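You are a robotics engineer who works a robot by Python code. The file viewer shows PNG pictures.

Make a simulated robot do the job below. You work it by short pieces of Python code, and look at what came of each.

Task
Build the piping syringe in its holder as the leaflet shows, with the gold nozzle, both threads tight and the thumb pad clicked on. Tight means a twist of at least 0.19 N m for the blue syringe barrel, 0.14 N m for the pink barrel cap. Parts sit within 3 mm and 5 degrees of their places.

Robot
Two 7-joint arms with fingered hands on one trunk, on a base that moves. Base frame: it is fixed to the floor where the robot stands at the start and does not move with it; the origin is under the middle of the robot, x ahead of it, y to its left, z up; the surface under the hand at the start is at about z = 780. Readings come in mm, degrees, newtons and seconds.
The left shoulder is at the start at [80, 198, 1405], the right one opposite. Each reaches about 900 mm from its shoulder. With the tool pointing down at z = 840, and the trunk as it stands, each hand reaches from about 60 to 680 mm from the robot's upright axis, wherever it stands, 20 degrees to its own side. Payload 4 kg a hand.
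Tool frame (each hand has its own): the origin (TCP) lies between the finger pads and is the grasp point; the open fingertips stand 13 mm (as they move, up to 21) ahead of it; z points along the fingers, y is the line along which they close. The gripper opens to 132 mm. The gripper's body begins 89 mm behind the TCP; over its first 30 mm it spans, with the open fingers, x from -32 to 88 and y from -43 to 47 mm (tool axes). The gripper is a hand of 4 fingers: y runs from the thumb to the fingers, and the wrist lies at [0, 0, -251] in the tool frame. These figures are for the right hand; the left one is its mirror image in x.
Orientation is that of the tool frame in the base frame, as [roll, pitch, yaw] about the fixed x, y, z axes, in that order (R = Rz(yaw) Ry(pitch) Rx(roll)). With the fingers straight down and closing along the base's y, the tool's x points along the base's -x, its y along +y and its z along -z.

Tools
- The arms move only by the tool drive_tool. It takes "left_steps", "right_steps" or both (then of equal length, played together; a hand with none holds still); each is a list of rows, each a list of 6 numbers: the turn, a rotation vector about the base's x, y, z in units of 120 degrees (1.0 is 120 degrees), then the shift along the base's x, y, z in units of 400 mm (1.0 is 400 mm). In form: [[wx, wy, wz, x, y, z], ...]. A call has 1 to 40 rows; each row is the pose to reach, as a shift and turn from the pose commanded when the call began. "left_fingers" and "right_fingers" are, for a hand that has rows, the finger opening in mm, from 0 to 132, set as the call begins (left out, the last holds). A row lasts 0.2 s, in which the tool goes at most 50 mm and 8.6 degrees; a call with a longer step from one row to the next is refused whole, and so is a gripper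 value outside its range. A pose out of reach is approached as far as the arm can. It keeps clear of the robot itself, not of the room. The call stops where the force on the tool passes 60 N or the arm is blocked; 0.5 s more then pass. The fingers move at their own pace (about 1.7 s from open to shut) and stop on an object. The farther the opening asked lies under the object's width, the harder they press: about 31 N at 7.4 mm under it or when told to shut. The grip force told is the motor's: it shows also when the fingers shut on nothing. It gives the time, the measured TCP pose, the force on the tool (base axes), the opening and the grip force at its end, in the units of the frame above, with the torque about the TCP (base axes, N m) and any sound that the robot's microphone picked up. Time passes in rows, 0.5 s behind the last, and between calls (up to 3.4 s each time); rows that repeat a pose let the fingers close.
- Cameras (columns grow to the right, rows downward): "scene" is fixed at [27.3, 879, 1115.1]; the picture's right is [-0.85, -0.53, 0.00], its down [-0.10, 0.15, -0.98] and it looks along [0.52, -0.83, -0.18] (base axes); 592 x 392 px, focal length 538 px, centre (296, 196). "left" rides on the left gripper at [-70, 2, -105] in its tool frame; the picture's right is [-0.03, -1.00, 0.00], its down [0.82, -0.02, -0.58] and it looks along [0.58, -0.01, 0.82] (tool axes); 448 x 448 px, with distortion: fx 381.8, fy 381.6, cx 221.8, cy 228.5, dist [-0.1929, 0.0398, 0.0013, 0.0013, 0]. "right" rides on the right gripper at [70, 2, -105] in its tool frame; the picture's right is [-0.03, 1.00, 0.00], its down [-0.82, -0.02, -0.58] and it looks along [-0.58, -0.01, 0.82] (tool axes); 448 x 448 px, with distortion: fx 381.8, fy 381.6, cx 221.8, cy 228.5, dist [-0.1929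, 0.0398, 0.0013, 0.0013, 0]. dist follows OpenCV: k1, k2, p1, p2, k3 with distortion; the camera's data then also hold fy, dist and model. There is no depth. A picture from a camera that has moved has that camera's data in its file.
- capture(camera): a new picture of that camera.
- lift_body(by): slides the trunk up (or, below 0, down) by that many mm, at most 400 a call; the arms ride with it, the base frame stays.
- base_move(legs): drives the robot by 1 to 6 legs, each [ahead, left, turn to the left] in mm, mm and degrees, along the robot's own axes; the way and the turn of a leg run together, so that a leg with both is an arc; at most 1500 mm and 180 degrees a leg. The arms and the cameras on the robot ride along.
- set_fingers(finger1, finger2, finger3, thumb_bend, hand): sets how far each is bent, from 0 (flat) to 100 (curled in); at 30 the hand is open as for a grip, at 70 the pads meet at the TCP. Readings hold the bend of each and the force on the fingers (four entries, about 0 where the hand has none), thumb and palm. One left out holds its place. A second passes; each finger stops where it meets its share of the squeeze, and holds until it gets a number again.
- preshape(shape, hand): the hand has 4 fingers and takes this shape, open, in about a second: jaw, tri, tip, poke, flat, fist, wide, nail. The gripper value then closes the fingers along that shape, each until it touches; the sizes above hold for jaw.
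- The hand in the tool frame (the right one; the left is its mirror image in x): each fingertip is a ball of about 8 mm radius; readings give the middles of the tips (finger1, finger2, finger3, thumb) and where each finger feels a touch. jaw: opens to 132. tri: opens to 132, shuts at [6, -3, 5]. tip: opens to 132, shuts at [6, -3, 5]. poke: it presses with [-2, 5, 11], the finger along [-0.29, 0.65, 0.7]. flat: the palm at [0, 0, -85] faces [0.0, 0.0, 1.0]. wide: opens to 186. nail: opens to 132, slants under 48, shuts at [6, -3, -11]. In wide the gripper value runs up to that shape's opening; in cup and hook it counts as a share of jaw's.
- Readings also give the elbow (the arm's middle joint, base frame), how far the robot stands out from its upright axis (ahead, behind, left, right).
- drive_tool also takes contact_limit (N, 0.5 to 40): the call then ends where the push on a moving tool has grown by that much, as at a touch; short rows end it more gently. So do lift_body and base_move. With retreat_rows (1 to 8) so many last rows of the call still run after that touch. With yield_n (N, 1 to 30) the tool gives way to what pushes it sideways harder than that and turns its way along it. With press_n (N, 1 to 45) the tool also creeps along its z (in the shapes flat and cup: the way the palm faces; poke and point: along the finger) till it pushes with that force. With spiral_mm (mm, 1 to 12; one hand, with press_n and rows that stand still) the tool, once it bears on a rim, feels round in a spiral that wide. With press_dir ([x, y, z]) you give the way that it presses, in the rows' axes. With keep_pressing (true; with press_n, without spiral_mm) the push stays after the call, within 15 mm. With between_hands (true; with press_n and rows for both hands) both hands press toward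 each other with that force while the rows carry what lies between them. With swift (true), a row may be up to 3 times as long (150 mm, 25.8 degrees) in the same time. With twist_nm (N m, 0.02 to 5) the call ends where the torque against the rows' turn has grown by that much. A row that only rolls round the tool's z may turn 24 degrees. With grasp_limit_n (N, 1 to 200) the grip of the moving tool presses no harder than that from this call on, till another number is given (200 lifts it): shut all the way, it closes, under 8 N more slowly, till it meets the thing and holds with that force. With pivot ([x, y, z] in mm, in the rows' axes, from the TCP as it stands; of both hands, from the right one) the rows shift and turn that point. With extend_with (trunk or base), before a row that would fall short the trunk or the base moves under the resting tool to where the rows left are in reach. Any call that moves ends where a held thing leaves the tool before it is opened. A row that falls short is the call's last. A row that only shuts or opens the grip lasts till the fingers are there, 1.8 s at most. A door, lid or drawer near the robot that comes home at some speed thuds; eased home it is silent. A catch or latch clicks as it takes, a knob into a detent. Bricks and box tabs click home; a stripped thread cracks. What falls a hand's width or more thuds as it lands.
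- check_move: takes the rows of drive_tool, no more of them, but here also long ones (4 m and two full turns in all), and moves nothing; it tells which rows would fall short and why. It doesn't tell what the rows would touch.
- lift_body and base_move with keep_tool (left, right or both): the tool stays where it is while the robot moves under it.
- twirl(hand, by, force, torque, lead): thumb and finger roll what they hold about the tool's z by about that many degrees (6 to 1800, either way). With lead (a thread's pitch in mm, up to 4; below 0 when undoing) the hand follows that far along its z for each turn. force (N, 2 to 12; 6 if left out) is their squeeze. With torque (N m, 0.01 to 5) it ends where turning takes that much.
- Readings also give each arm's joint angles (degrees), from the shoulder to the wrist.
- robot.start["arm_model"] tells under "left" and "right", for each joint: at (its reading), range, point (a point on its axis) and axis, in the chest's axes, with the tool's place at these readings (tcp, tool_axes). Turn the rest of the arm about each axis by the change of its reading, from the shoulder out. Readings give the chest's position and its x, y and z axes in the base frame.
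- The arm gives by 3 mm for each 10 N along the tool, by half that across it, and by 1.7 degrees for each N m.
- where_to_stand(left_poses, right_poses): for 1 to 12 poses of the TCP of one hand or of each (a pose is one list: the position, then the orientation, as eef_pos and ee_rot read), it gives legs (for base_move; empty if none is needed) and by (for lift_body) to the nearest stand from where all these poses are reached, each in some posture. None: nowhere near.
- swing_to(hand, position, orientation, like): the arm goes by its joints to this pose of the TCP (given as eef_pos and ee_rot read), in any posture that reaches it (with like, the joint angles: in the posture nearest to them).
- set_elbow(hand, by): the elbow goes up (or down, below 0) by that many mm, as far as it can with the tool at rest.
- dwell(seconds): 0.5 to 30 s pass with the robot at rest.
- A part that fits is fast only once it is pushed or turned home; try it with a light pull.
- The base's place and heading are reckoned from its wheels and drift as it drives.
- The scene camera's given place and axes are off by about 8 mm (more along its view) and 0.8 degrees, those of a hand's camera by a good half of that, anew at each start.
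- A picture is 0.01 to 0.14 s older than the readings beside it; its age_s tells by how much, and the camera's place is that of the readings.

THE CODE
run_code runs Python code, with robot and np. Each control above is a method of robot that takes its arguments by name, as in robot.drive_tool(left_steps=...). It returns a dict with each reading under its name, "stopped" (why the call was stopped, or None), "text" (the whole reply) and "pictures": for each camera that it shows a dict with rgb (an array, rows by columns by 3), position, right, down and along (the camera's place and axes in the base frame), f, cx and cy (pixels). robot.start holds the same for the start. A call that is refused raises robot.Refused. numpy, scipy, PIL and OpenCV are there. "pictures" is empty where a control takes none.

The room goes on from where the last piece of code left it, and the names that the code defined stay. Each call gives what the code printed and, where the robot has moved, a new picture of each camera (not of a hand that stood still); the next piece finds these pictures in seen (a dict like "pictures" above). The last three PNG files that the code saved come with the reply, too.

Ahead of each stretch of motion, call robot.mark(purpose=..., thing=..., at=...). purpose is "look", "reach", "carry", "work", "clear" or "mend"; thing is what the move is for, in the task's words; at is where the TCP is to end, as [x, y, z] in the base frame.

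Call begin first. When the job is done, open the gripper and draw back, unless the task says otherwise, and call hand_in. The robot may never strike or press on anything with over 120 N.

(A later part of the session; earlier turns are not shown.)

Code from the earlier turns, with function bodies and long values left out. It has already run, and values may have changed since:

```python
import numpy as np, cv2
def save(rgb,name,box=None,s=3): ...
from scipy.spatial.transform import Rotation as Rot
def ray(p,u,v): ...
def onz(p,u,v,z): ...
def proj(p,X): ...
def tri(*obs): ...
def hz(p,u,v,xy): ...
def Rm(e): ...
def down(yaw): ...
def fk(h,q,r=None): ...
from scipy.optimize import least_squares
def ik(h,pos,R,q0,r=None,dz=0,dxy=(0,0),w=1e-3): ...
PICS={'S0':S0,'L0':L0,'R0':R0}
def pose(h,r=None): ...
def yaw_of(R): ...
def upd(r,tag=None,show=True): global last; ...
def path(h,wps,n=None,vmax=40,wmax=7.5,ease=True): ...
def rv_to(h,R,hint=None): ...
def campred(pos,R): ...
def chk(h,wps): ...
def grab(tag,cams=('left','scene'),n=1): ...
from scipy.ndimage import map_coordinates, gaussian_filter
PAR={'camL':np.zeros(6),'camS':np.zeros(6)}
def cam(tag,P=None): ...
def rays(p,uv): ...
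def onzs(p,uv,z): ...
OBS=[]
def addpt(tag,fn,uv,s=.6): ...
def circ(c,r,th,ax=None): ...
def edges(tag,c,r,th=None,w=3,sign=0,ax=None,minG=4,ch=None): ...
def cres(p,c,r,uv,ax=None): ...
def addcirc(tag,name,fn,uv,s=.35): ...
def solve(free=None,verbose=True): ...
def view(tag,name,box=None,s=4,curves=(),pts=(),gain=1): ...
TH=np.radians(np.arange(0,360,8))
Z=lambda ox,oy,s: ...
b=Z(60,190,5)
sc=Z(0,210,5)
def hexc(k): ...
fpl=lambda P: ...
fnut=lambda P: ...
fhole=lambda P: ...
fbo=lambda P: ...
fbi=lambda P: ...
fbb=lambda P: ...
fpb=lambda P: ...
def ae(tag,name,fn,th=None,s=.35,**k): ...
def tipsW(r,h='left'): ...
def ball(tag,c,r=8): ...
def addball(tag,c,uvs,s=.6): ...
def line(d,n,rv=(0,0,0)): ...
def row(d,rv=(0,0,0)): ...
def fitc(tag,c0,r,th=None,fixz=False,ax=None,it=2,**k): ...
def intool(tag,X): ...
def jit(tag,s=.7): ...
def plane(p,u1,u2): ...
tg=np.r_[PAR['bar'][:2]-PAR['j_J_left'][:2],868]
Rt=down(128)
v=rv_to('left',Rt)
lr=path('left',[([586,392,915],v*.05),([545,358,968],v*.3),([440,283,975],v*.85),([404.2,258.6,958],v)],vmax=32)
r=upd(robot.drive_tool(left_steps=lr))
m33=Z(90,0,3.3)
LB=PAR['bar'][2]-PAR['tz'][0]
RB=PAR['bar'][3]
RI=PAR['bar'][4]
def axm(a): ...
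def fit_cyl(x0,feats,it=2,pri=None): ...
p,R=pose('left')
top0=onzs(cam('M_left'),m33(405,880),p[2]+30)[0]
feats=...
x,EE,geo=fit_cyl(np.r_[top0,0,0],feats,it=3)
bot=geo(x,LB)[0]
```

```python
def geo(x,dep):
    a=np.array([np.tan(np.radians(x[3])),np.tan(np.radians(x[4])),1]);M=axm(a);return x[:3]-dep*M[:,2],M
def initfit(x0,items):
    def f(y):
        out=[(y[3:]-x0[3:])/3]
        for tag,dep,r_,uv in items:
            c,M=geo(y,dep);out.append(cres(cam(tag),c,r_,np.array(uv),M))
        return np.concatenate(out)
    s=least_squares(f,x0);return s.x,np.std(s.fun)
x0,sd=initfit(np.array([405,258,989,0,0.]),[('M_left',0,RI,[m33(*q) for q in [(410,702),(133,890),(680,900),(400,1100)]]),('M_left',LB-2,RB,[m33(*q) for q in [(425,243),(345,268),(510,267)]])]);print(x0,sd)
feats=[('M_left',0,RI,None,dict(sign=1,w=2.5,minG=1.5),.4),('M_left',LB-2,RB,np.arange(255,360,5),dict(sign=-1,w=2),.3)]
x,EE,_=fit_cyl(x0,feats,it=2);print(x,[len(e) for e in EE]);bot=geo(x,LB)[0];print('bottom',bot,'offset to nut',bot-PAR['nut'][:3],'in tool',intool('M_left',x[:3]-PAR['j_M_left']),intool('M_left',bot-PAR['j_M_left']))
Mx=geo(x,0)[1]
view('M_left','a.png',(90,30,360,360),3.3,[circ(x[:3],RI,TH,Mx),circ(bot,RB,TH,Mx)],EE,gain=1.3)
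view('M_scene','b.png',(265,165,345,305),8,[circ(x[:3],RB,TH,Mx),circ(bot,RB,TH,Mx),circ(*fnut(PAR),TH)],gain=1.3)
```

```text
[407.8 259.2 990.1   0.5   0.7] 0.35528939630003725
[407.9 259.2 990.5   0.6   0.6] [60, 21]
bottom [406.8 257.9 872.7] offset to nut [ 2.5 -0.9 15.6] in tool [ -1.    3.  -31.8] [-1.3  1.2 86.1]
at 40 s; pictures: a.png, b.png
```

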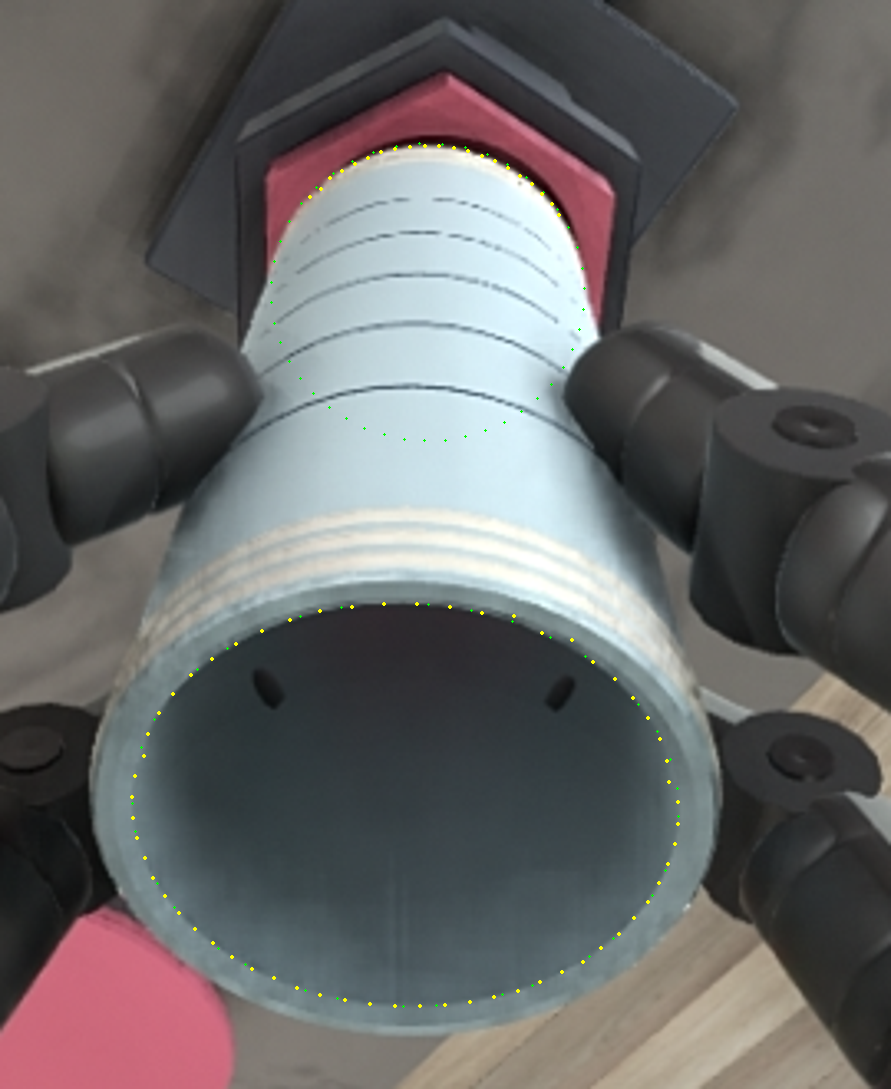

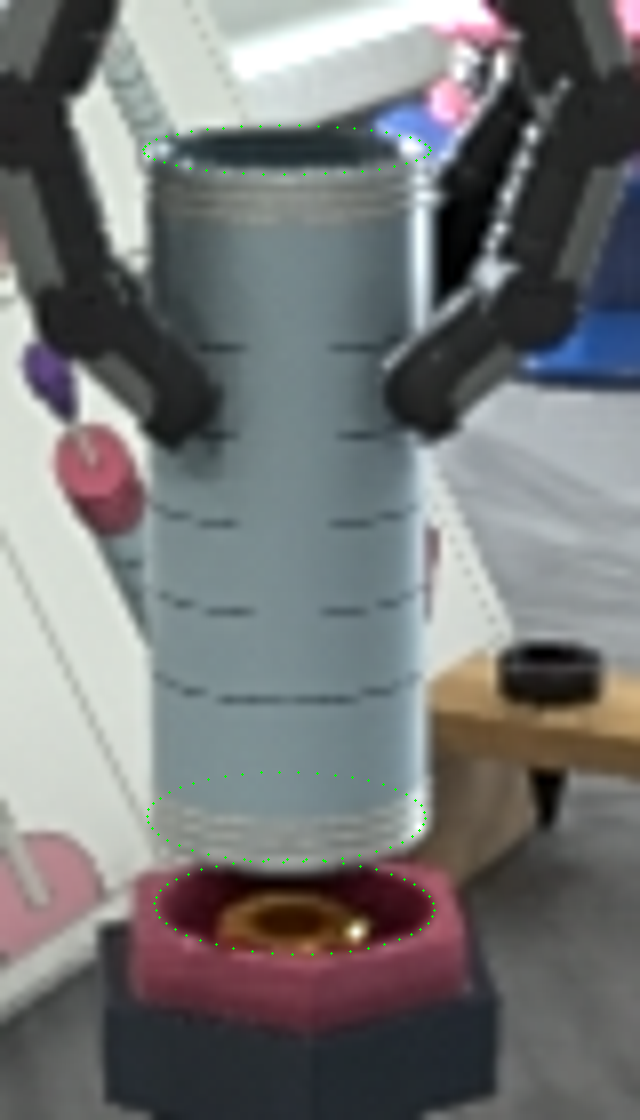

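```python
p,R=pose('left');BT=np.array([-1.1,2.8,-31.]);BB=np.array([-1.2,1.0,87.])
piv=R.apply(BB);rv=np.array([.6,-.6,0])
rows=[row([-1.1,.5,-3],rv/2),row([-2.2,1.0,-7],rv)]+[row([-2.2,1.0,-z],rv) for z in np.arange(10,29,2.)]
r=upd(robot.drive_tool(left_steps=rows,pivot=list(map(float,piv)),contact_limit=5));print([l for l in r['text'].split('\n') if 'sound' in l or 'heard' in l])
grab('N',n=2)
view('N_left','a.png',(130,20,320,180),6,gain=1.2)
view('N_scene','b.png',(265,175,345,315),8,[circ(*fnut(PAR),TH)],gain=1.3)
```

```text
t 42.6 stopped stopped in row 11 (left hand): the force on the tool changed by as much as was asked; the commanded pose now lies on the row's line, as far along as the tool got
 L [400.7, 259.4, 939.9] [179.1, -0.1, 128.1] F [0.2, -0.3, -0.2] M [-0.02, 0.02, 0.01] w 27.9 g 27.9
 q [10.7, -24.6, 45.4, 89.8, 124.3, 141.7, 152.0] ff [28.2, 31.1, 27.7, 0.1, 31.9, 0.0] chest [2.6, 0.4, 1413.0]
[]
at 43 s; pictures: scene, left, a.png, b.png
```

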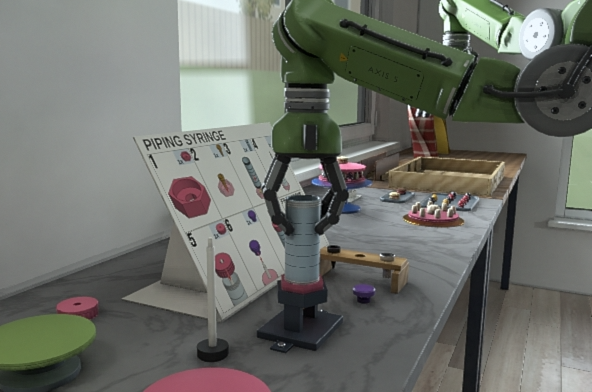

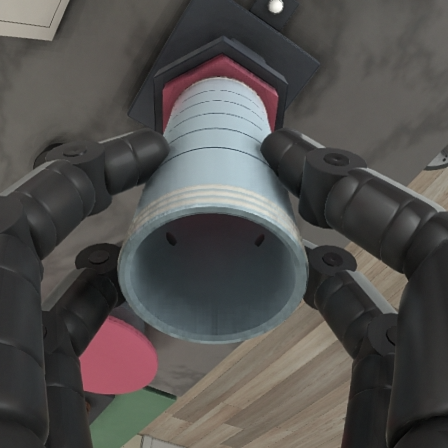

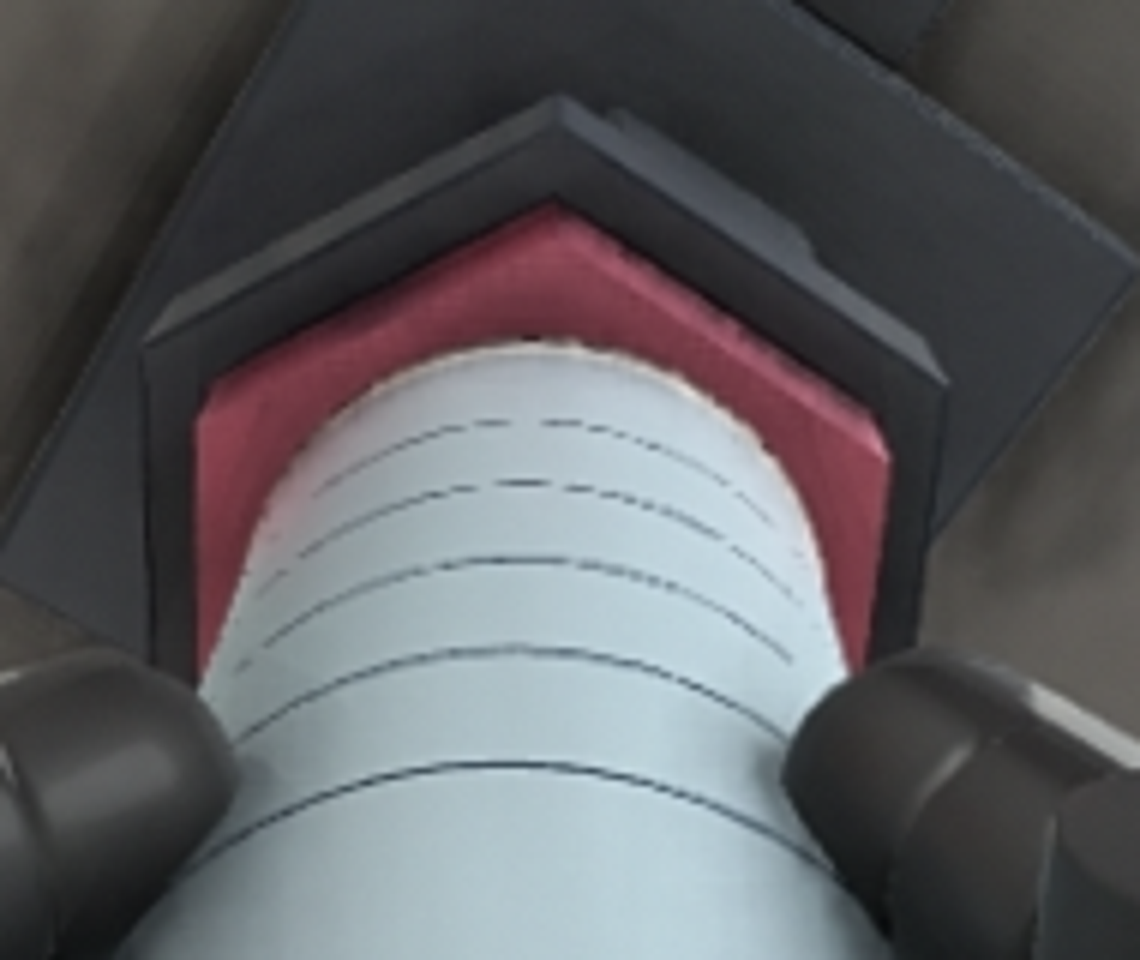

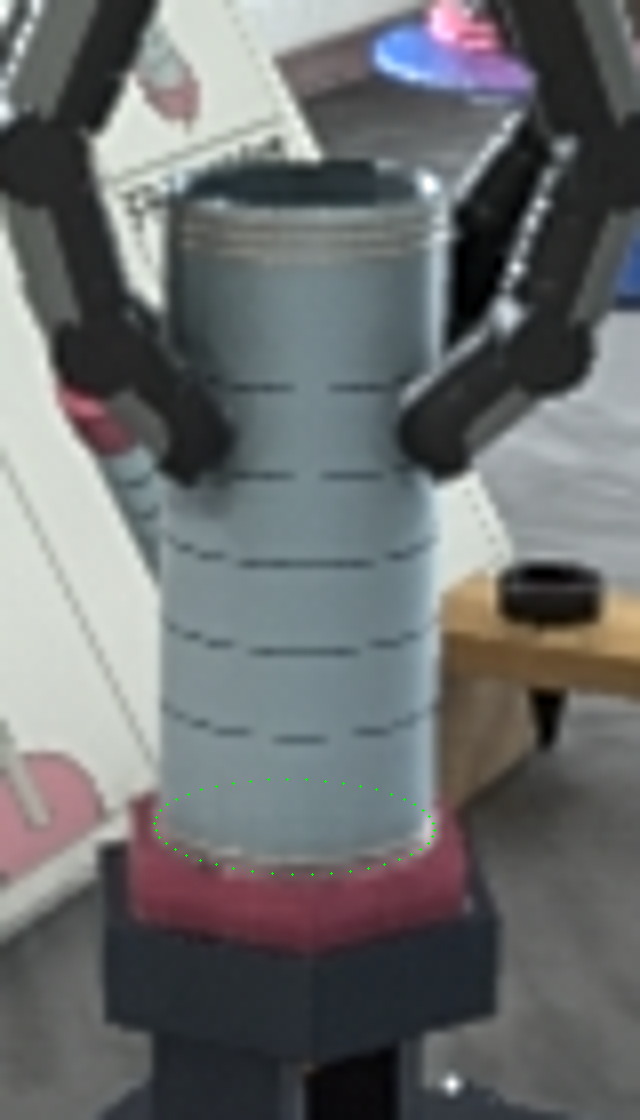

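```python
def sideedges(tag,c0,c1,r,n=25,w=2.5,rng=(0.05,.95)):
    """silhouette offsets (px) of a cylinder between axis points c0, c1"""
    p=cam(tag);im=np.asarray(p['rgb'],float);out=[]
    for t in np.linspace(*rng,n):
        c=np.array(c0)*(1-t)+np.array(c1)*t;d=c-p['position'];u=np.cross(d,np.array(c1)-c0);u/=np.linalg.norm(u);o=[]
        for sg in (-1,1):
            a=proj(p,c+sg*u*r);nn=proj(p,c+u*(sg*r+.1))-a;sc_=np.linalg.norm(nn)/.1;nn/=np.linalg.norm(nn);s=np.arange(-w-1,w+1.01,.1);q=a+s[:,None]*nn
            v=np.stack([map_coordinates(im[...,k],[q[:,1]-.5,q[:,0]-.5],order=1) for k in range(3)],1);g=np.linalg.norm(gaussian_filter(v,(5,0),order=(1,0)),axis=1);g[:10]=0;g[-10:]=0
            o.append(s[g.argmax()]/sc_)
        out.append((c[2],*o))
    return np.array(out),u
p,R=pose('left');top=p+R.apply(BT);
x0=np.r_[top,0,0]
x,EE,_=fit_cyl(x0,[('N_left',0,RI,None,dict(sign=1,w=5,minG=1.5),.4),('N_left',LB-7,RB,np.arange(255,360,5),dict(sign=-1,w=3),.3)],it=3)
c,e,sd=fitc('N_left',PAR['nut'][:3],RB+.1,th=np.arange(255,360,5),fixz=True,sign=-1,w=3)
print(x,geo(x,LB)[0],'rim',c,'tcp',p)
o,u=sideedges('N_scene',np.r_[PAR['nut'][:2],865],np.r_[PAR['nut'][:2],965],23.8,n=12);print(u,np.round(o,1).tolist())
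Mx=geo(x,0)[1];view('N_left','a.png',(90,30,360,360),3.3,[circ(x[:3],RI,TH,Mx),circ(geo(x,LB-7)[0],RB,TH,Mx)],EE,gain=1.3)
```

```text
[403.1 258.5 971.7  -0.2  -0.1] [403.5 258.6 853.8] rim [402.9 259.3 857. ] tcp [400.7 259.4 939.9]
[-0.9 -0.5  0. ] [[870.0, 0.4, 0.3], [878.2, 0.0, 0.0], [886.4, 0.0, 0.8], [894.5, -0.1, 0.7], [902.7, -2.5, -1.1], [910.9, -0.8, -0.1], [919.1, 1.1, 2.1], [927.3, 1.0, 3.4], [935.5, 2.2, -2.7], [943.6, 1.4, 0.0], [951.8, -0.1, 0.8], [960.0, -0.1, 0.8]]
at 43 s; pictures: a.png
```

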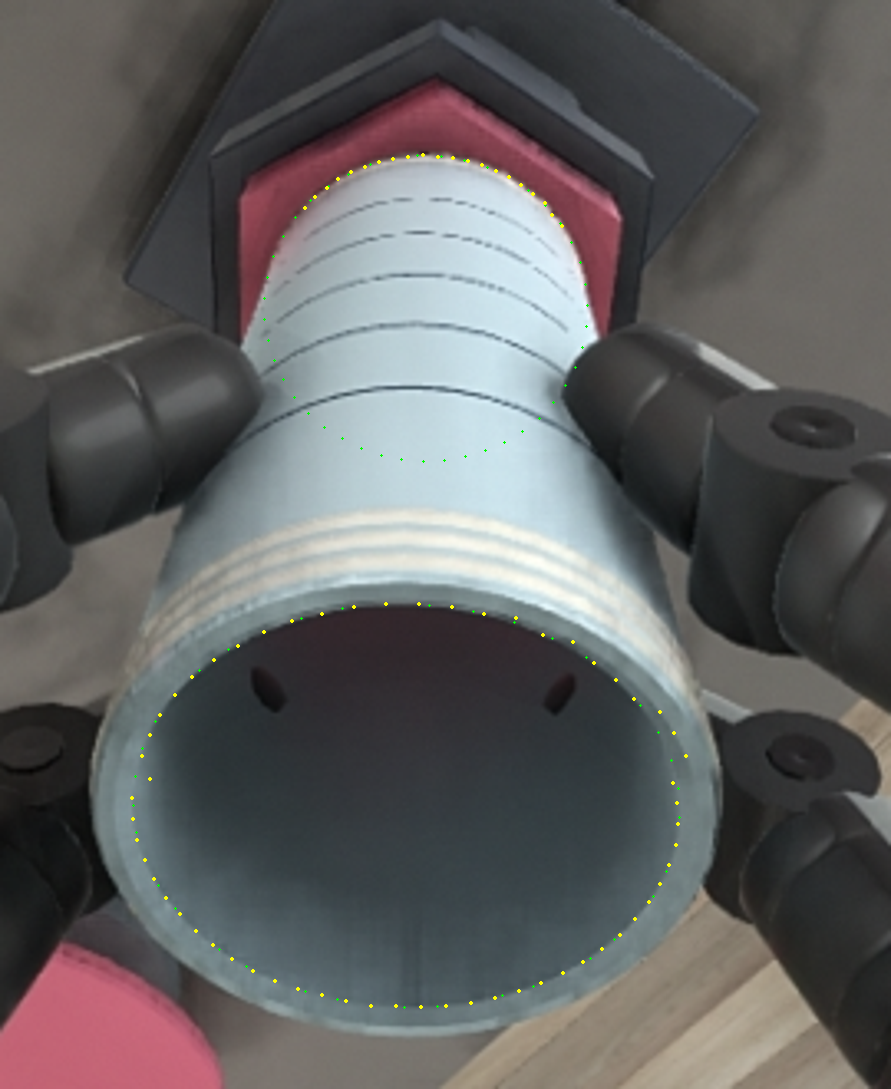

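```python
def sounds(r): return [l for l in r['text'].split('\n') if any(w in l.lower() for w in ('sound','heard','click','crack','thud','mean','allow','press'))]
robot.mark(purpose='work',thing='blue syringe barrel',at=[404,259,936])
p,R=pose('left');piv=R.apply([-1.1,2.3,0])
rows=[row([0,0,0],[0,0,-7.5*(i+1)]) for i in range(40)]
r=upd(robot.drive_tool(left_steps=rows,pivot=list(map(float,piv)),press_n=6,twist_nm=0.12,grasp_limit_n=22));print(sounds(r))
grab('O',n=2)
view('O_scene','b.png',(255,165,355,315),7,[circ(*fnut(PAR),TH)],gain=1.3)
```

```text
t 50.5 stopped stopped in row 38 (left hand): the arm was blocked (arm near the robot's body); the commanded pose is now the measured one
 L [405.0, 257.8, 937.4] [178.9, -0.3, -138.9] F [-0.8, -0.6, 2.0] M [0.01, 0.02, -0.04] w 27.8 g 22.0
 q [10.2, -40.3, 79.4, 60.0, 135.9, 124.1, -102.4] ff [24.1, 26.7, 24.5, 0.1, 27.0, 0.0] chest [2.0, -1.3, 1410.8]
["left joints allow a turn about the tool's z of: [0.0, -300.0]"]
at 50 s; pictures: scene, left, b.png
```

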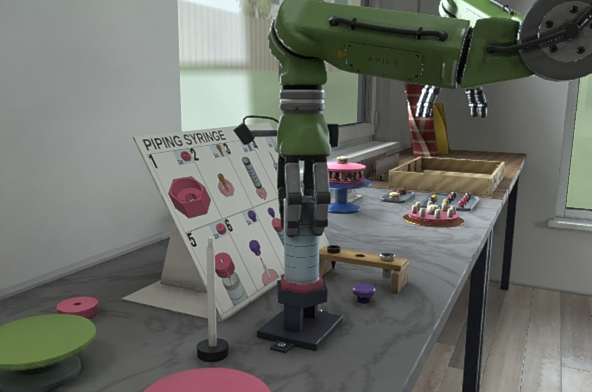

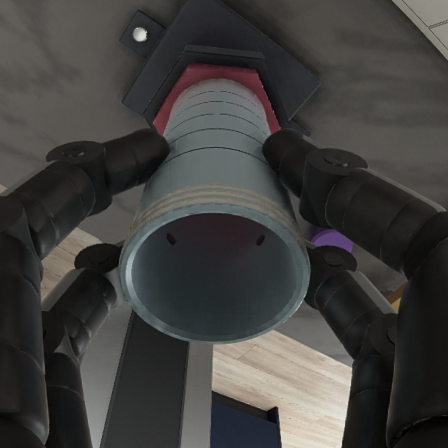

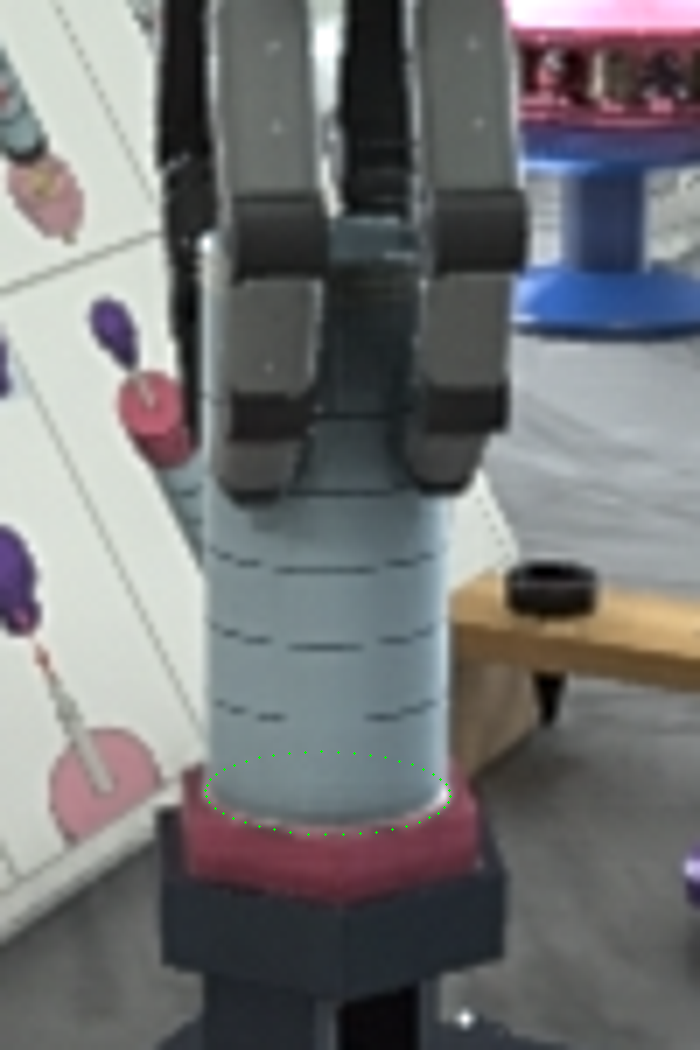

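```python
def rewind(yaw_t,tg,opening,lead=2):
    p,R=pose('left');zt=R.as_matrix()[:,2];Rt=down(yaw_t)
    tot=(yaw_t-yaw_of(R))%360; fin=8.0; n=int(np.ceil((tot-fin-12)/23))
    angs=[12]+[12+(tot-fin-12)*(i+1)/n for i in range(n)]
    rows=[row([0,0,0])]*lead+[row([0,0,0],-zt*a_) for a_ in angs]
    v=np.degrees((Rt*R.inv()).as_rotvec())
    if v[2]<0: v=v-360*v/np.linalg.norm(v)
    return rows+[row(np.array(tg)-p,v)]
rows=rewind(125,[403,259.1,937.5],54)
print(len(rows),robot.check_move(left_steps=rows)['text'].split('\n')[0])
r=upd(robot.drive_tool(left_steps=rows,left_fingers=54));print(sounds(r))
grab('P',n=2)
p,R=pose('left');c,e,sd=fitc('P_left',np.r_[PAR['nut'][:2],969],RI,sign=1,w=8,minG=1.5,it=1);c,e,sd=fitc('P_left',c,RI,sign=1,w=3,minG=1.5);print(c,sd,intool('P_left',c))
view('P_left','a.png',None,2.2,[circ(c,RI,TH)],[e],gain=1.3)
```

```text
15 every row is in reach
t 55.0 stopped None
 L [401.3, 260.4, 937.4] [-179.9, 0.3, 125.2] F [0.0, 0.2, -0.4] M [0.02, 0.02, 0.01] w 54.3 g 0.1
 q [11.3, -18.3, 35.7, 95.4, 120.1, 148.0, 143.8] ff [0.0, 0.1, 0.0, 0.0, 0.0, 0.1] chest [1.6, -1.0, 1412.4]
["left joints allow a turn about the tool's z of: [240.0, -30.0]"]
[404.9 259.2 967.8] 0.5228817075500534 [ -3.2   2.3 -30.4]
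at 55 s; pictures: scene, left, a.png
```

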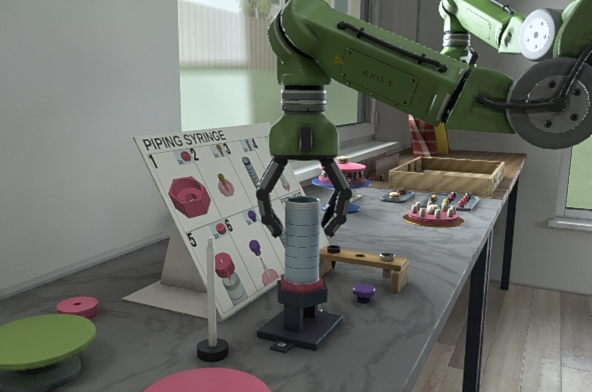

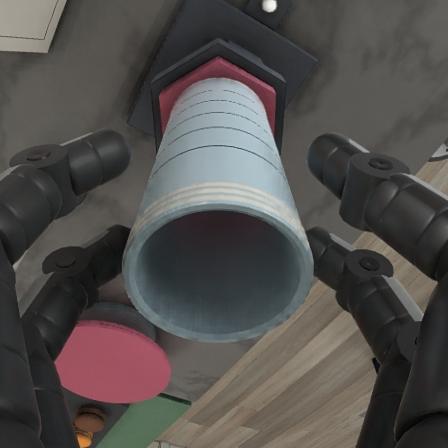

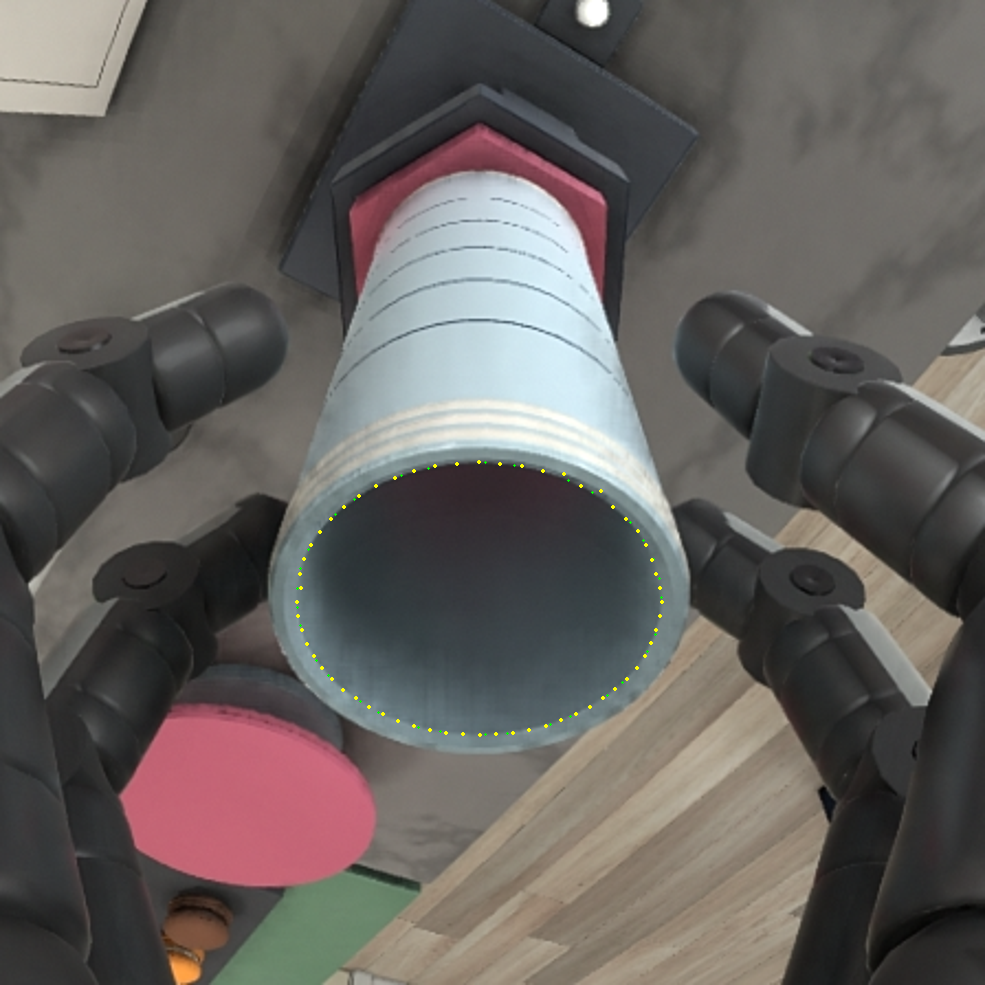

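```python
mp=[];mr=[]
for t,p in PICS.items():
    if 'dist' in p and t!='R0':
        P_,R_=p['tcp'];m=R_.inv().apply(p['position']-P_);M=np.stack([p['right'],p['down'],p['along']],1);rr_=R_.inv()*Rot.from_matrix(M);mp.append(m);mr.append(rr_.as_quat())
        print(t,m,rr_.as_euler('xyz',degrees=True))
```

```text
L0 [ -68.4    0.5 -106.1] [-35.3   0.1 -91.6]
A_left [ -69.6    2.4 -104.5] [-35.3  -0.  -91.5]
B_left [ -68.6    1.4 -104.7] [-35.2  -0.1 -91.5]
C_left [ -70.1    1.2 -106. ] [-35.4  -0.2 -91.3]
D_left [ -70.5    2.  -105.1] [-35.3  -0.  -91.4]
E_left [ -68.7    1.5 -105.7] [-35.4  -0.1 -91.5]
F_left [ -68.4    2.2 -105.1] [-35.3  -0.1 -91.5]
G_left [ -68.2    1.2 -104.2] [-35.4  -0.2 -91.4]
H_left [ -68.2    3.6 -105. ] [-35.3  -0.1 -91.4]
I_left [ -67.5    1.7 -104.9] [-35.3  -0.2 -91.4]
J_left [ -68.     2.2 -105.4] [-35.2   0.  -91.4]
K_left [ -68.1    1.6 -105. ] [-35.4   0.  -91.5]
M_left [ -70.1    3.  -104.6] [-35.4  -0.  -91.4]
N_left [ -71.3    2.  -104.6] [-35.3  -0.  -91.5]
O_left [ -71.1    1.9 -104.2] [-35.2   0.  -91.5]
P_left [ -71.8    3.5 -103.4] [-35.3  -0.  -91.4]
at 55 s; pictures: none, as the robot has not moved
```

```python
MOUNT=np.array([-69.6,2,-105.]);MR=Rot.from_euler('xyz',[-35.3,-.07,-91.45],degrees=True)
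def ctcp(tag):
    p=PICS[tag];R=Rot.from_matrix(np.stack([p['right'],p['down'],p['along']],1))*MR.inv()
    return p['position']+PAR.get('j_'+tag,0)-R.apply(MOUNT),R
def intool(tag,X): p,R=ctcp(tag);return R.inv().apply(np.array(X)-p)
print(intool('P_left',c))
r=upd(robot.drive_tool(left_steps=[row([0,0,0])],left_fingers=0,grasp_limit_n=22));print(r['left_fingertips'])
p,R=pose('left');piv=R.apply([-.7,.8,0])
rows=[row([0,0,0],[0,0,-6.2*(i+1)]) for i in range(40)]
r=upd(robot.drive_tool(left_steps=rows,pivot=list(map(float,piv)),press_n=5,twist_nm=0.12));print(sounds(r))
grab('Q',n=2)
view('Q_scene','b.png',(255,165,355,315),7,[circ(*fnut(PAR),TH)],gain=1.3)
```

```text
[ -1.    0.8 -31.9]
t 56.9 stopped None
 L [402.9, 259.7, 936.9] [-179.9, 0.2, 125.1] F [0.4, 0.4, -0.3] M [0.04, -0.03, -0.02] w 29.1 g 21.9
 q [11.2, -18.3, 35.6, 95.3, 120.1, 148.0, 143.8] ff [17.2, 17.0, 14.5, 0.0, 14.8, 0.1] chest [1.9, -1.0, 1412.4]
[[-18.2, 23.1, 5.0], [18.1, 22.0, 5.7], [18.6, -22.2, 4.1], [-19.5, -21.3, 5.2]]
t 65.4 stopped None
 L [403.6, 258.7, 932.6] [179.9, 0.2, -122.9] F [-1.8, 0.7, 3.0] M [0.09, 0.05, 0.04] w 29.3 g 21.5
 q [10.7, -36.9, 70.5, 68.0, 134.8, 127.1, -88.8] ff [23.9, 26.5, 21.5, 0.0, 25.1, 0.0] chest [1.1, 0.2, 1411.9]
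["left joints allow a turn about the tool's z of: [40.0, -280.0]"]
at 65 s; pictures: scene, left, b.png
```

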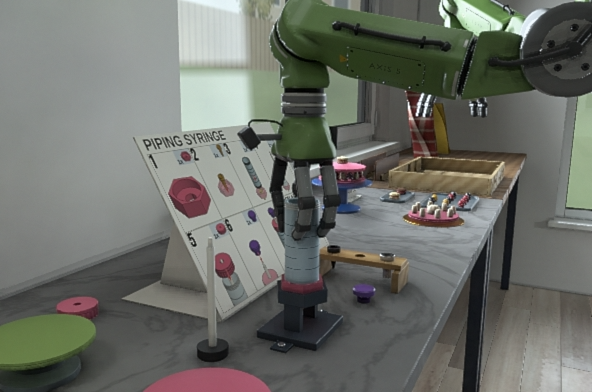

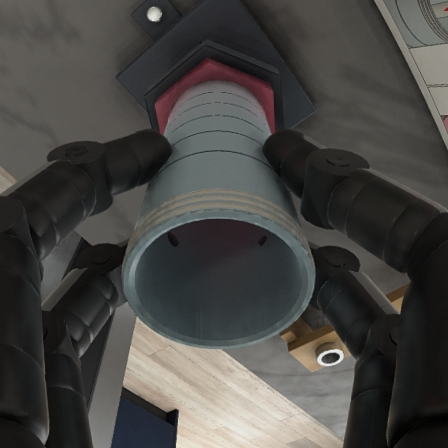

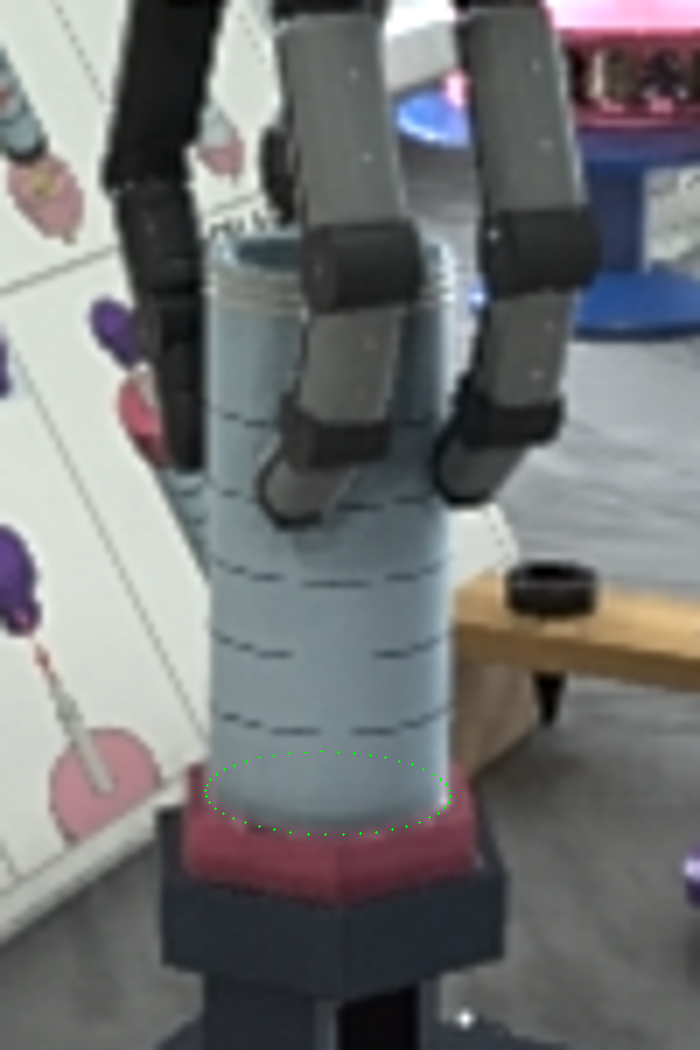

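```python
p,R=pose('left')
rows=rewind(125,[p[0]-.7,p[1]+.3,934],54)
r=upd(robot.drive_tool(left_steps=rows,left_fingers=54))
grab('R',n=2,cams=('left',))
c,e,sd=fitc('R_left',np.r_[PAR['nut'][:2],966],RI,sign=1,w=8,minG=1.5,it=1);c,e,sd=fitc('R_left',c,RI,sign=1,w=3,minG=1.5);it_=intool('R_left',c);print(c,sd,it_)
assert np.linalg.norm(it_[:2])<2.6 and sd<.8
r=upd(robot.drive_tool(left_steps=[row([0,0,0])],left_fingers=0,grasp_limit_n=22))
p,R=pose('left');piv=R.apply([it_[0]*.7,it_[1]*.8,0])
rows=[row([0,0,0],[0,0,-6.2*(i+1)]) for i in range(40)]
r=upd(robot.drive_tool(left_steps=rows,pivot=list(map(float,piv)),press_n=4,twist_nm=0.12));print(sounds(r))
grab('T',n=2)
view('T_scene','b.png',(255,165,355,315),7,[circ(*fnut(PAR),TH)],gain=1.3)
```

```text
t 70.4 stopped None
 L [403.6, 259.0, 931.9] [-179.8, -0.3, 125.2] F [0.1, -0.4, -0.2] M [-0.02, -0.02, -0.02] w 55.5 g 0.1
 q [10.8, -13.9, 27.9, 99.6, 117.5, 150.7, 141.9] ff [0.0, 0.1, 0.0, 0.1, 0.1, 0.1] chest [2.0, 0.5, 1413.3]
[404.3 259.6 965.1] 0.8922023627035001 [  0.9   0.3 -34.5]
Traceback (most recent call last):
  File "code37", line 7, in <module>
    assert np.linalg.norm(it_[:2])<2.6 and sd<.8
           ^^^^^^^^^^^^^^^^^^^^^^^^^^^^^^^^^^^^^
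AssertionError
at 70 s; pictures: scene, left
```

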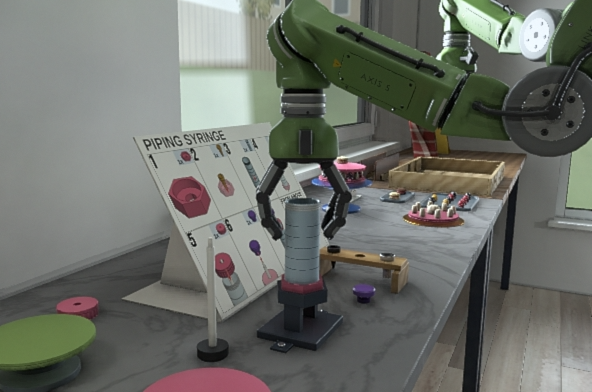

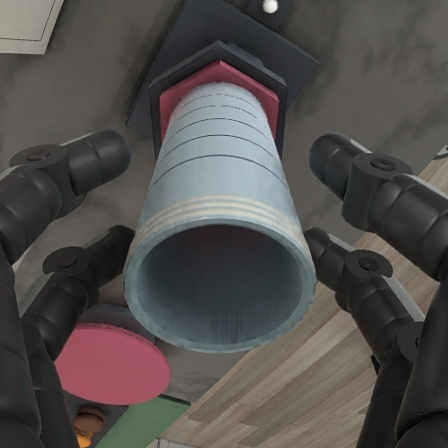

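```python
r=upd(robot.drive_tool(left_steps=[row([0,0,0])],left_fingers=0,grasp_limit_n=22))
p,R=pose('left');piv=R.apply([.5,.4,0])
rows=[row([0,0,0],[0,0,-6.2*(i+1)]) for i in range(40)]
r=upd(robot.drive_tool(left_steps=rows,pivot=list(map(float,piv)),press_n=4,twist_nm=0.12));print(sounds(r))
grab('T',n=2)
view('T_scene','b.png',(255,165,355,315),7,[circ(*fnut(PAR),TH)],gain=1.3)
```

```text
t 72.1 stopped None
 L [403.5, 259.2, 931.6] [-179.8, -0.3, 125.1] F [0.1, 1.5, 0.3] M [0.05, 0.03, -0.01] w 31.5 g 15.5
 q [10.8, -14.0, 27.9, 99.6, 117.6, 150.6, 141.9] ff [13.4, 13.9, 13.3, 0.1, 12.6, 0.0] chest [2.1, 0.7, 1413.3]
t 79.1 stopped stopped in row 33 (left hand): the torque grew by the amount asked; the commanded pose is now the measured one
 L [403.5, 260.1, 930.2] [-180.0, -0.1, -68.1] F [-1.8, -0.3, 2.2] M [-0.04, 0.02, -0.06] w 31.0 g 21.7
 q [11.1, -29.7, 56.1, 79.5, 130.3, 134.2, -39.1] ff [23.2, 22.3, 21.3, 0.0, 19.9, 0.0] chest [1.2, 1.1, 1413.2]
["left joints allow a turn about the tool's z of: [130.0, -230.0]"]
at 79 s; pictures: scene, left, b.png
```

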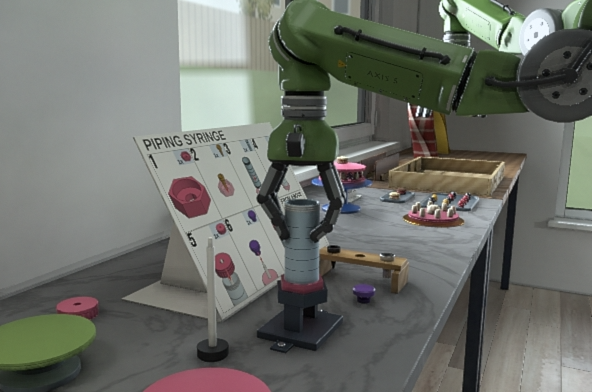

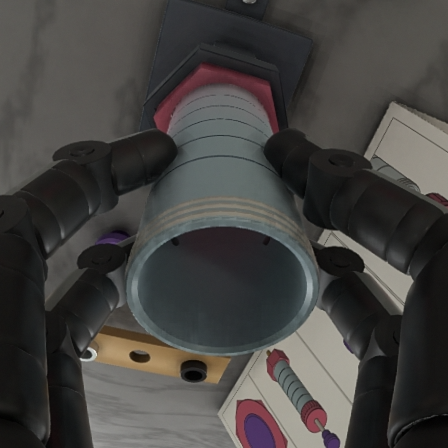

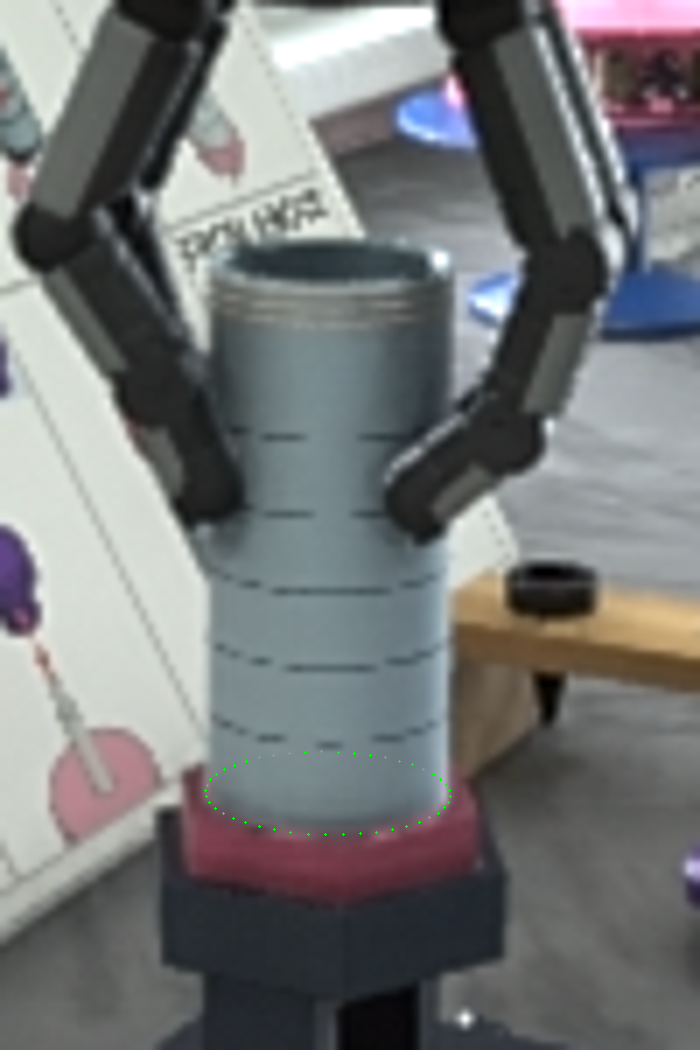

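```python
p,R=pose('left');piv=R.apply([.5,.4,0])
r=upd(robot.drive_tool(left_steps=[row([0,0,0],[0,0,-a_]) for a_ in (1,2,3,4)],pivot=list(map(float,piv)),twist_nm=0.3));print(r['text'][:400])
```

```text
t 80.4 stopped None
 L [403.7, 260.0, 930.4] [179.9, 0.0, -72.1] F [-0.6, -0.2, 2.0] M [-0.01, 0.0, 0.12] w 31.0 g 22.0
 q [11.0, -29.8, 56.8, 78.8, 130.2, 134.1, -42.9] ff [21.3, 24.0, 20.6, 0.1, 22.8, 0.0] chest [1.1, 1.2, 1413.2]
clock: 80.4
left_eef_pos: [403.7, 260.0, 930.4]
left_ee_rot: [179.9, 0.0, -72.1]
left_force: [-0.6, -0.2, 2.0]
left_moment: [-0.01, 0.0, 0.12]
left_width: 31.0
left_grip_force: 22.0
left_shape: jaw
left_bend: [63.0, 62.0, 61.0, 61.0]
left_finger forces: [21.3, 24.0, 20.6, 0.1, 22.8, 0.0]
left_fingertips: [[-18.3, 20.4, 4.1], [17.5, 20.4, 5.3], [18.3, -22.8, 4.5], [-18.6, -21.2, 3.7]]
left_touch: [
at 80 s; pictures: scene, left
```

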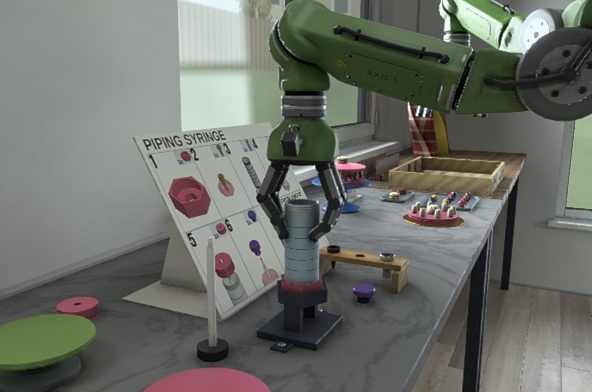

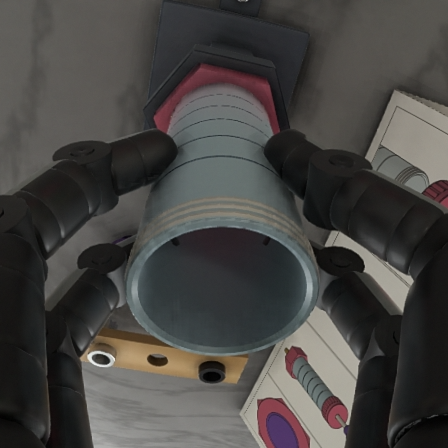

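```python
for k in range(6):
    r=upd(robot.drive_tool(left_steps=[row([0,0,0],[0,0,-a_]) for a_ in (1.3,2.6,4)],pivot=list(map(float,piv)),twist_nm=0.25));print(sounds(r))
    if r['left_moment'][2]>=0.26 or r['stopped']: break
```

```text
t 81.5 stopped None
 L [403.7, 260.3, 930.4] [179.7, -0.2, -75.9] F [-1.2, -0.6, 0.4] M [0.02, 0.03, 0.29] w 31.0 g 21.9
 q [11.4, -30.1, 57.3, 78.3, 130.8, 133.9, -46.8] ff [20.3, 25.4, 19.5, 0.0, 24.0, 0.0] chest [1.1, 1.0, 1413.2]
["left joints allow a turn about the tool's z of: [120.0, -230.0]"]
at 82 s; pictures: scene, left
```

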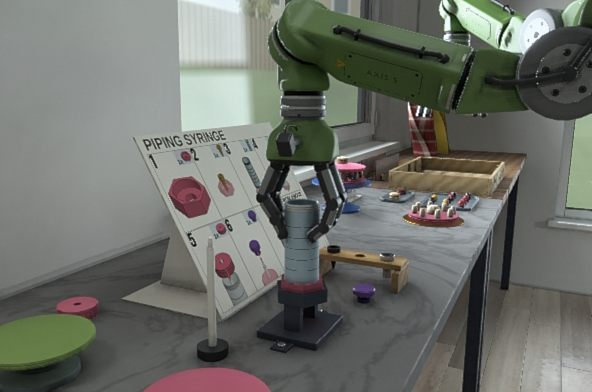

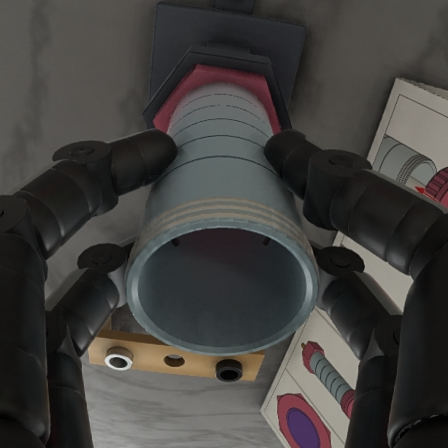

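```python
r=upd(robot.dwell(seconds=0.5));print(sounds(r))
grab('U',n=3)
c,e,sd=fitc('U_left',np.r_[PAR['nut'][:2],964],RI,sign=1,w=8,minG=1.5,it=1);c,e,sd=fitc('U_left',c,RI,sign=1,w=3,minG=1.5);print(c,sd,intool('U_left',c))
view('U_scene','b.png',(255,165,355,355),6,[circ(*fnut(PAR),TH),circ(np.r_[PAR['nut'][:2],PAR['hole'][0]+LB],RB,TH)],gain=1.3)
print(PAR['hole'],PAR['hole'][0]+LB,PAR['pltop'],PAR['plb'],PAR['tz'])
A=cam('A_left');S=cam('S0');pl=PAR['pltop']
print('shoulder',hz(S,*sc(1052,185),pl),hz(A,*b(1085,703),pl),'rod dia',np.linalg.norm(hz(A,*b(1050,703),pl)-hz(A,*b(1119,700),pl)),'stub',np.linalg.norm(hz(A,*b(1070,755),pl)-hz(A,*b(1114,752),pl)))
```

```text
t 82.0 stopped None
 L [403.7, 260.3, 930.4] [179.8, -0.2, -75.8] F [-1.2, -0.3, 1.4] M [0.02, 0.02, 0.27] w 31.0 g 21.8
 q [11.4, -30.1, 57.3, 78.3, 130.8, 133.9, -46.7] ff [20.3, 25.3, 19.7, 0.0, 23.7, 0.0] chest [1.2, 1.1, 1413.2]
['left_mean force: [-1.86, 0.11, 1.27]', 'right_mean force: [-0.37, 0.1, 0.16]']
[404.8 259.3 965.1] 0.23596821431074655 [  0.9  -0.3 -35.5]
[845.    9.7] 962.8403118522918 [461.4 383.4 934.1] [792.2  20.3] [780.1]
shoulder [462.  383.9 923. ] [461.6 383.3 922.9] rod dia 10.182113712761819 stub 6.331671151483646
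at 82 s; pictures: scene, b.png
```

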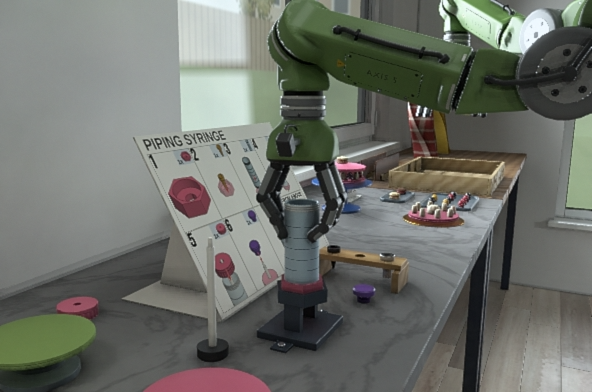

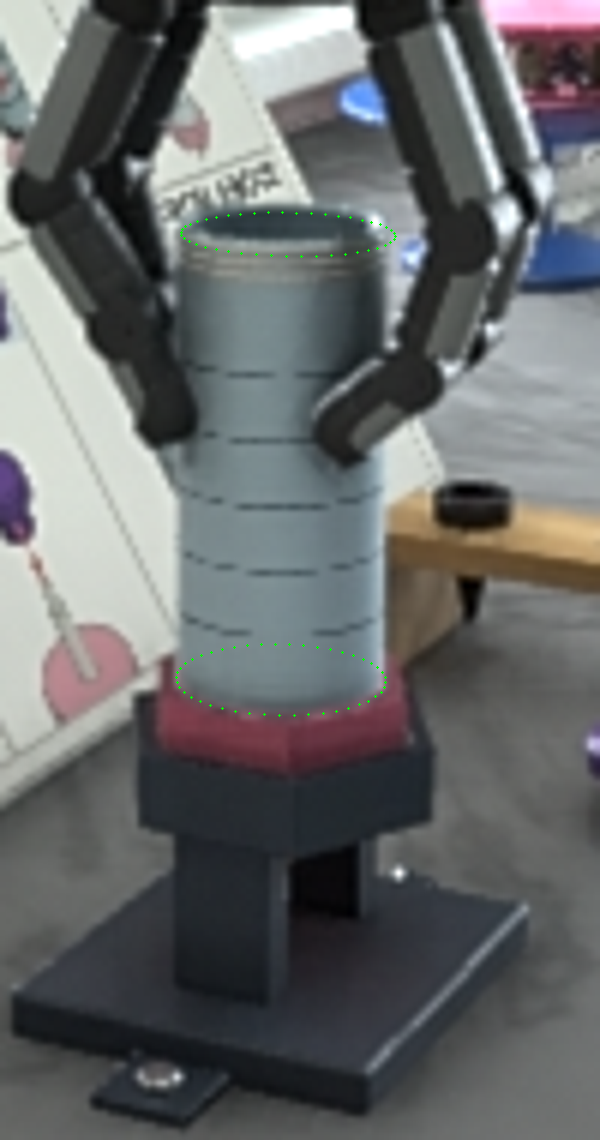

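```python
print('thing behind, on the floor',onzs(cam('L0'),[(100,337),(200,333),(340,322)],0))
robot.mark(purpose='clear',thing='blue syringe barrel',at=[404,260,990])
r=upd(robot.drive_tool(left_steps=[row([0,0,z]) for z in (0,0,4,16,34,52,60)],left_fingers=54))
robot.mark(purpose='reach',thing='plunger',at=[464.5,365.7,920])
Rt=down(-80)
lr=path('left',[([432,310,992],rv_to('left',Rt)*.5),([464.5,365.7,968],rv_to('left',Rt))],vmax=25)
print(len(lr),robot.check_move(left_steps=lr)['text'].split('\n')[0])
r=upd(robot.drive_tool(left_steps=lr,left_fingers=34));print(r['left_fingertips'])
grab('V',n=3)
view('V_left','a.png',None,2.5,[circ(*fpl(PAR),TH),circ(PAR['pltop'],3,TH[::3]),circ(*fnut(PAR),TH),circ(np.r_[PAR['nut'][:2],964.5],RI,TH)],gain=1.3)
```

```text
thing behind, on the floor [[-1074.4   963.8     0. ]
 [-1022.7   470.5     0. ]
 [ -947.7  -189.      0. ]]
t 85.5 stopped None
 L [404.1, 260.2, 988.9] [180.0, -0.3, -76.3] F [-0.2, 0.1, 1.1] M [-0.02, 0.01, 0.0] w 54.6 g 0.1
 q [11.4, -34.5, 70.6, 76.0, 121.3, 146.7, -56.7] ff [0.1, 0.0, 0.0, 0.1, 0.0, 0.0] chest [1.6, 1.2, 1413.2]
8 every row is in reach
t 87.7 stopped None
 L [463.6, 365.9, 967.9] [-179.9, 0.1, -79.8] F [0.2, 0.3, -1.0] M [0.05, -0.03, 0.01] w 33.3 g 0.1
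 q [23.9, -11.9, 60.4, 58.8, 128.6, 136.5, -65.1] ff [0.1, 0.0, 0.0, 0.0, 0.0, 0.0] chest [2.7, 0.0, 1411.7]
[[-17.9, 24.4, 4.7], [19.1, 24.5, 4.6], [17.8, -25.6, 4.1], [-19.0, -24.8, 4.8]]
at 88 s; pictures: scene, left, a.png
```

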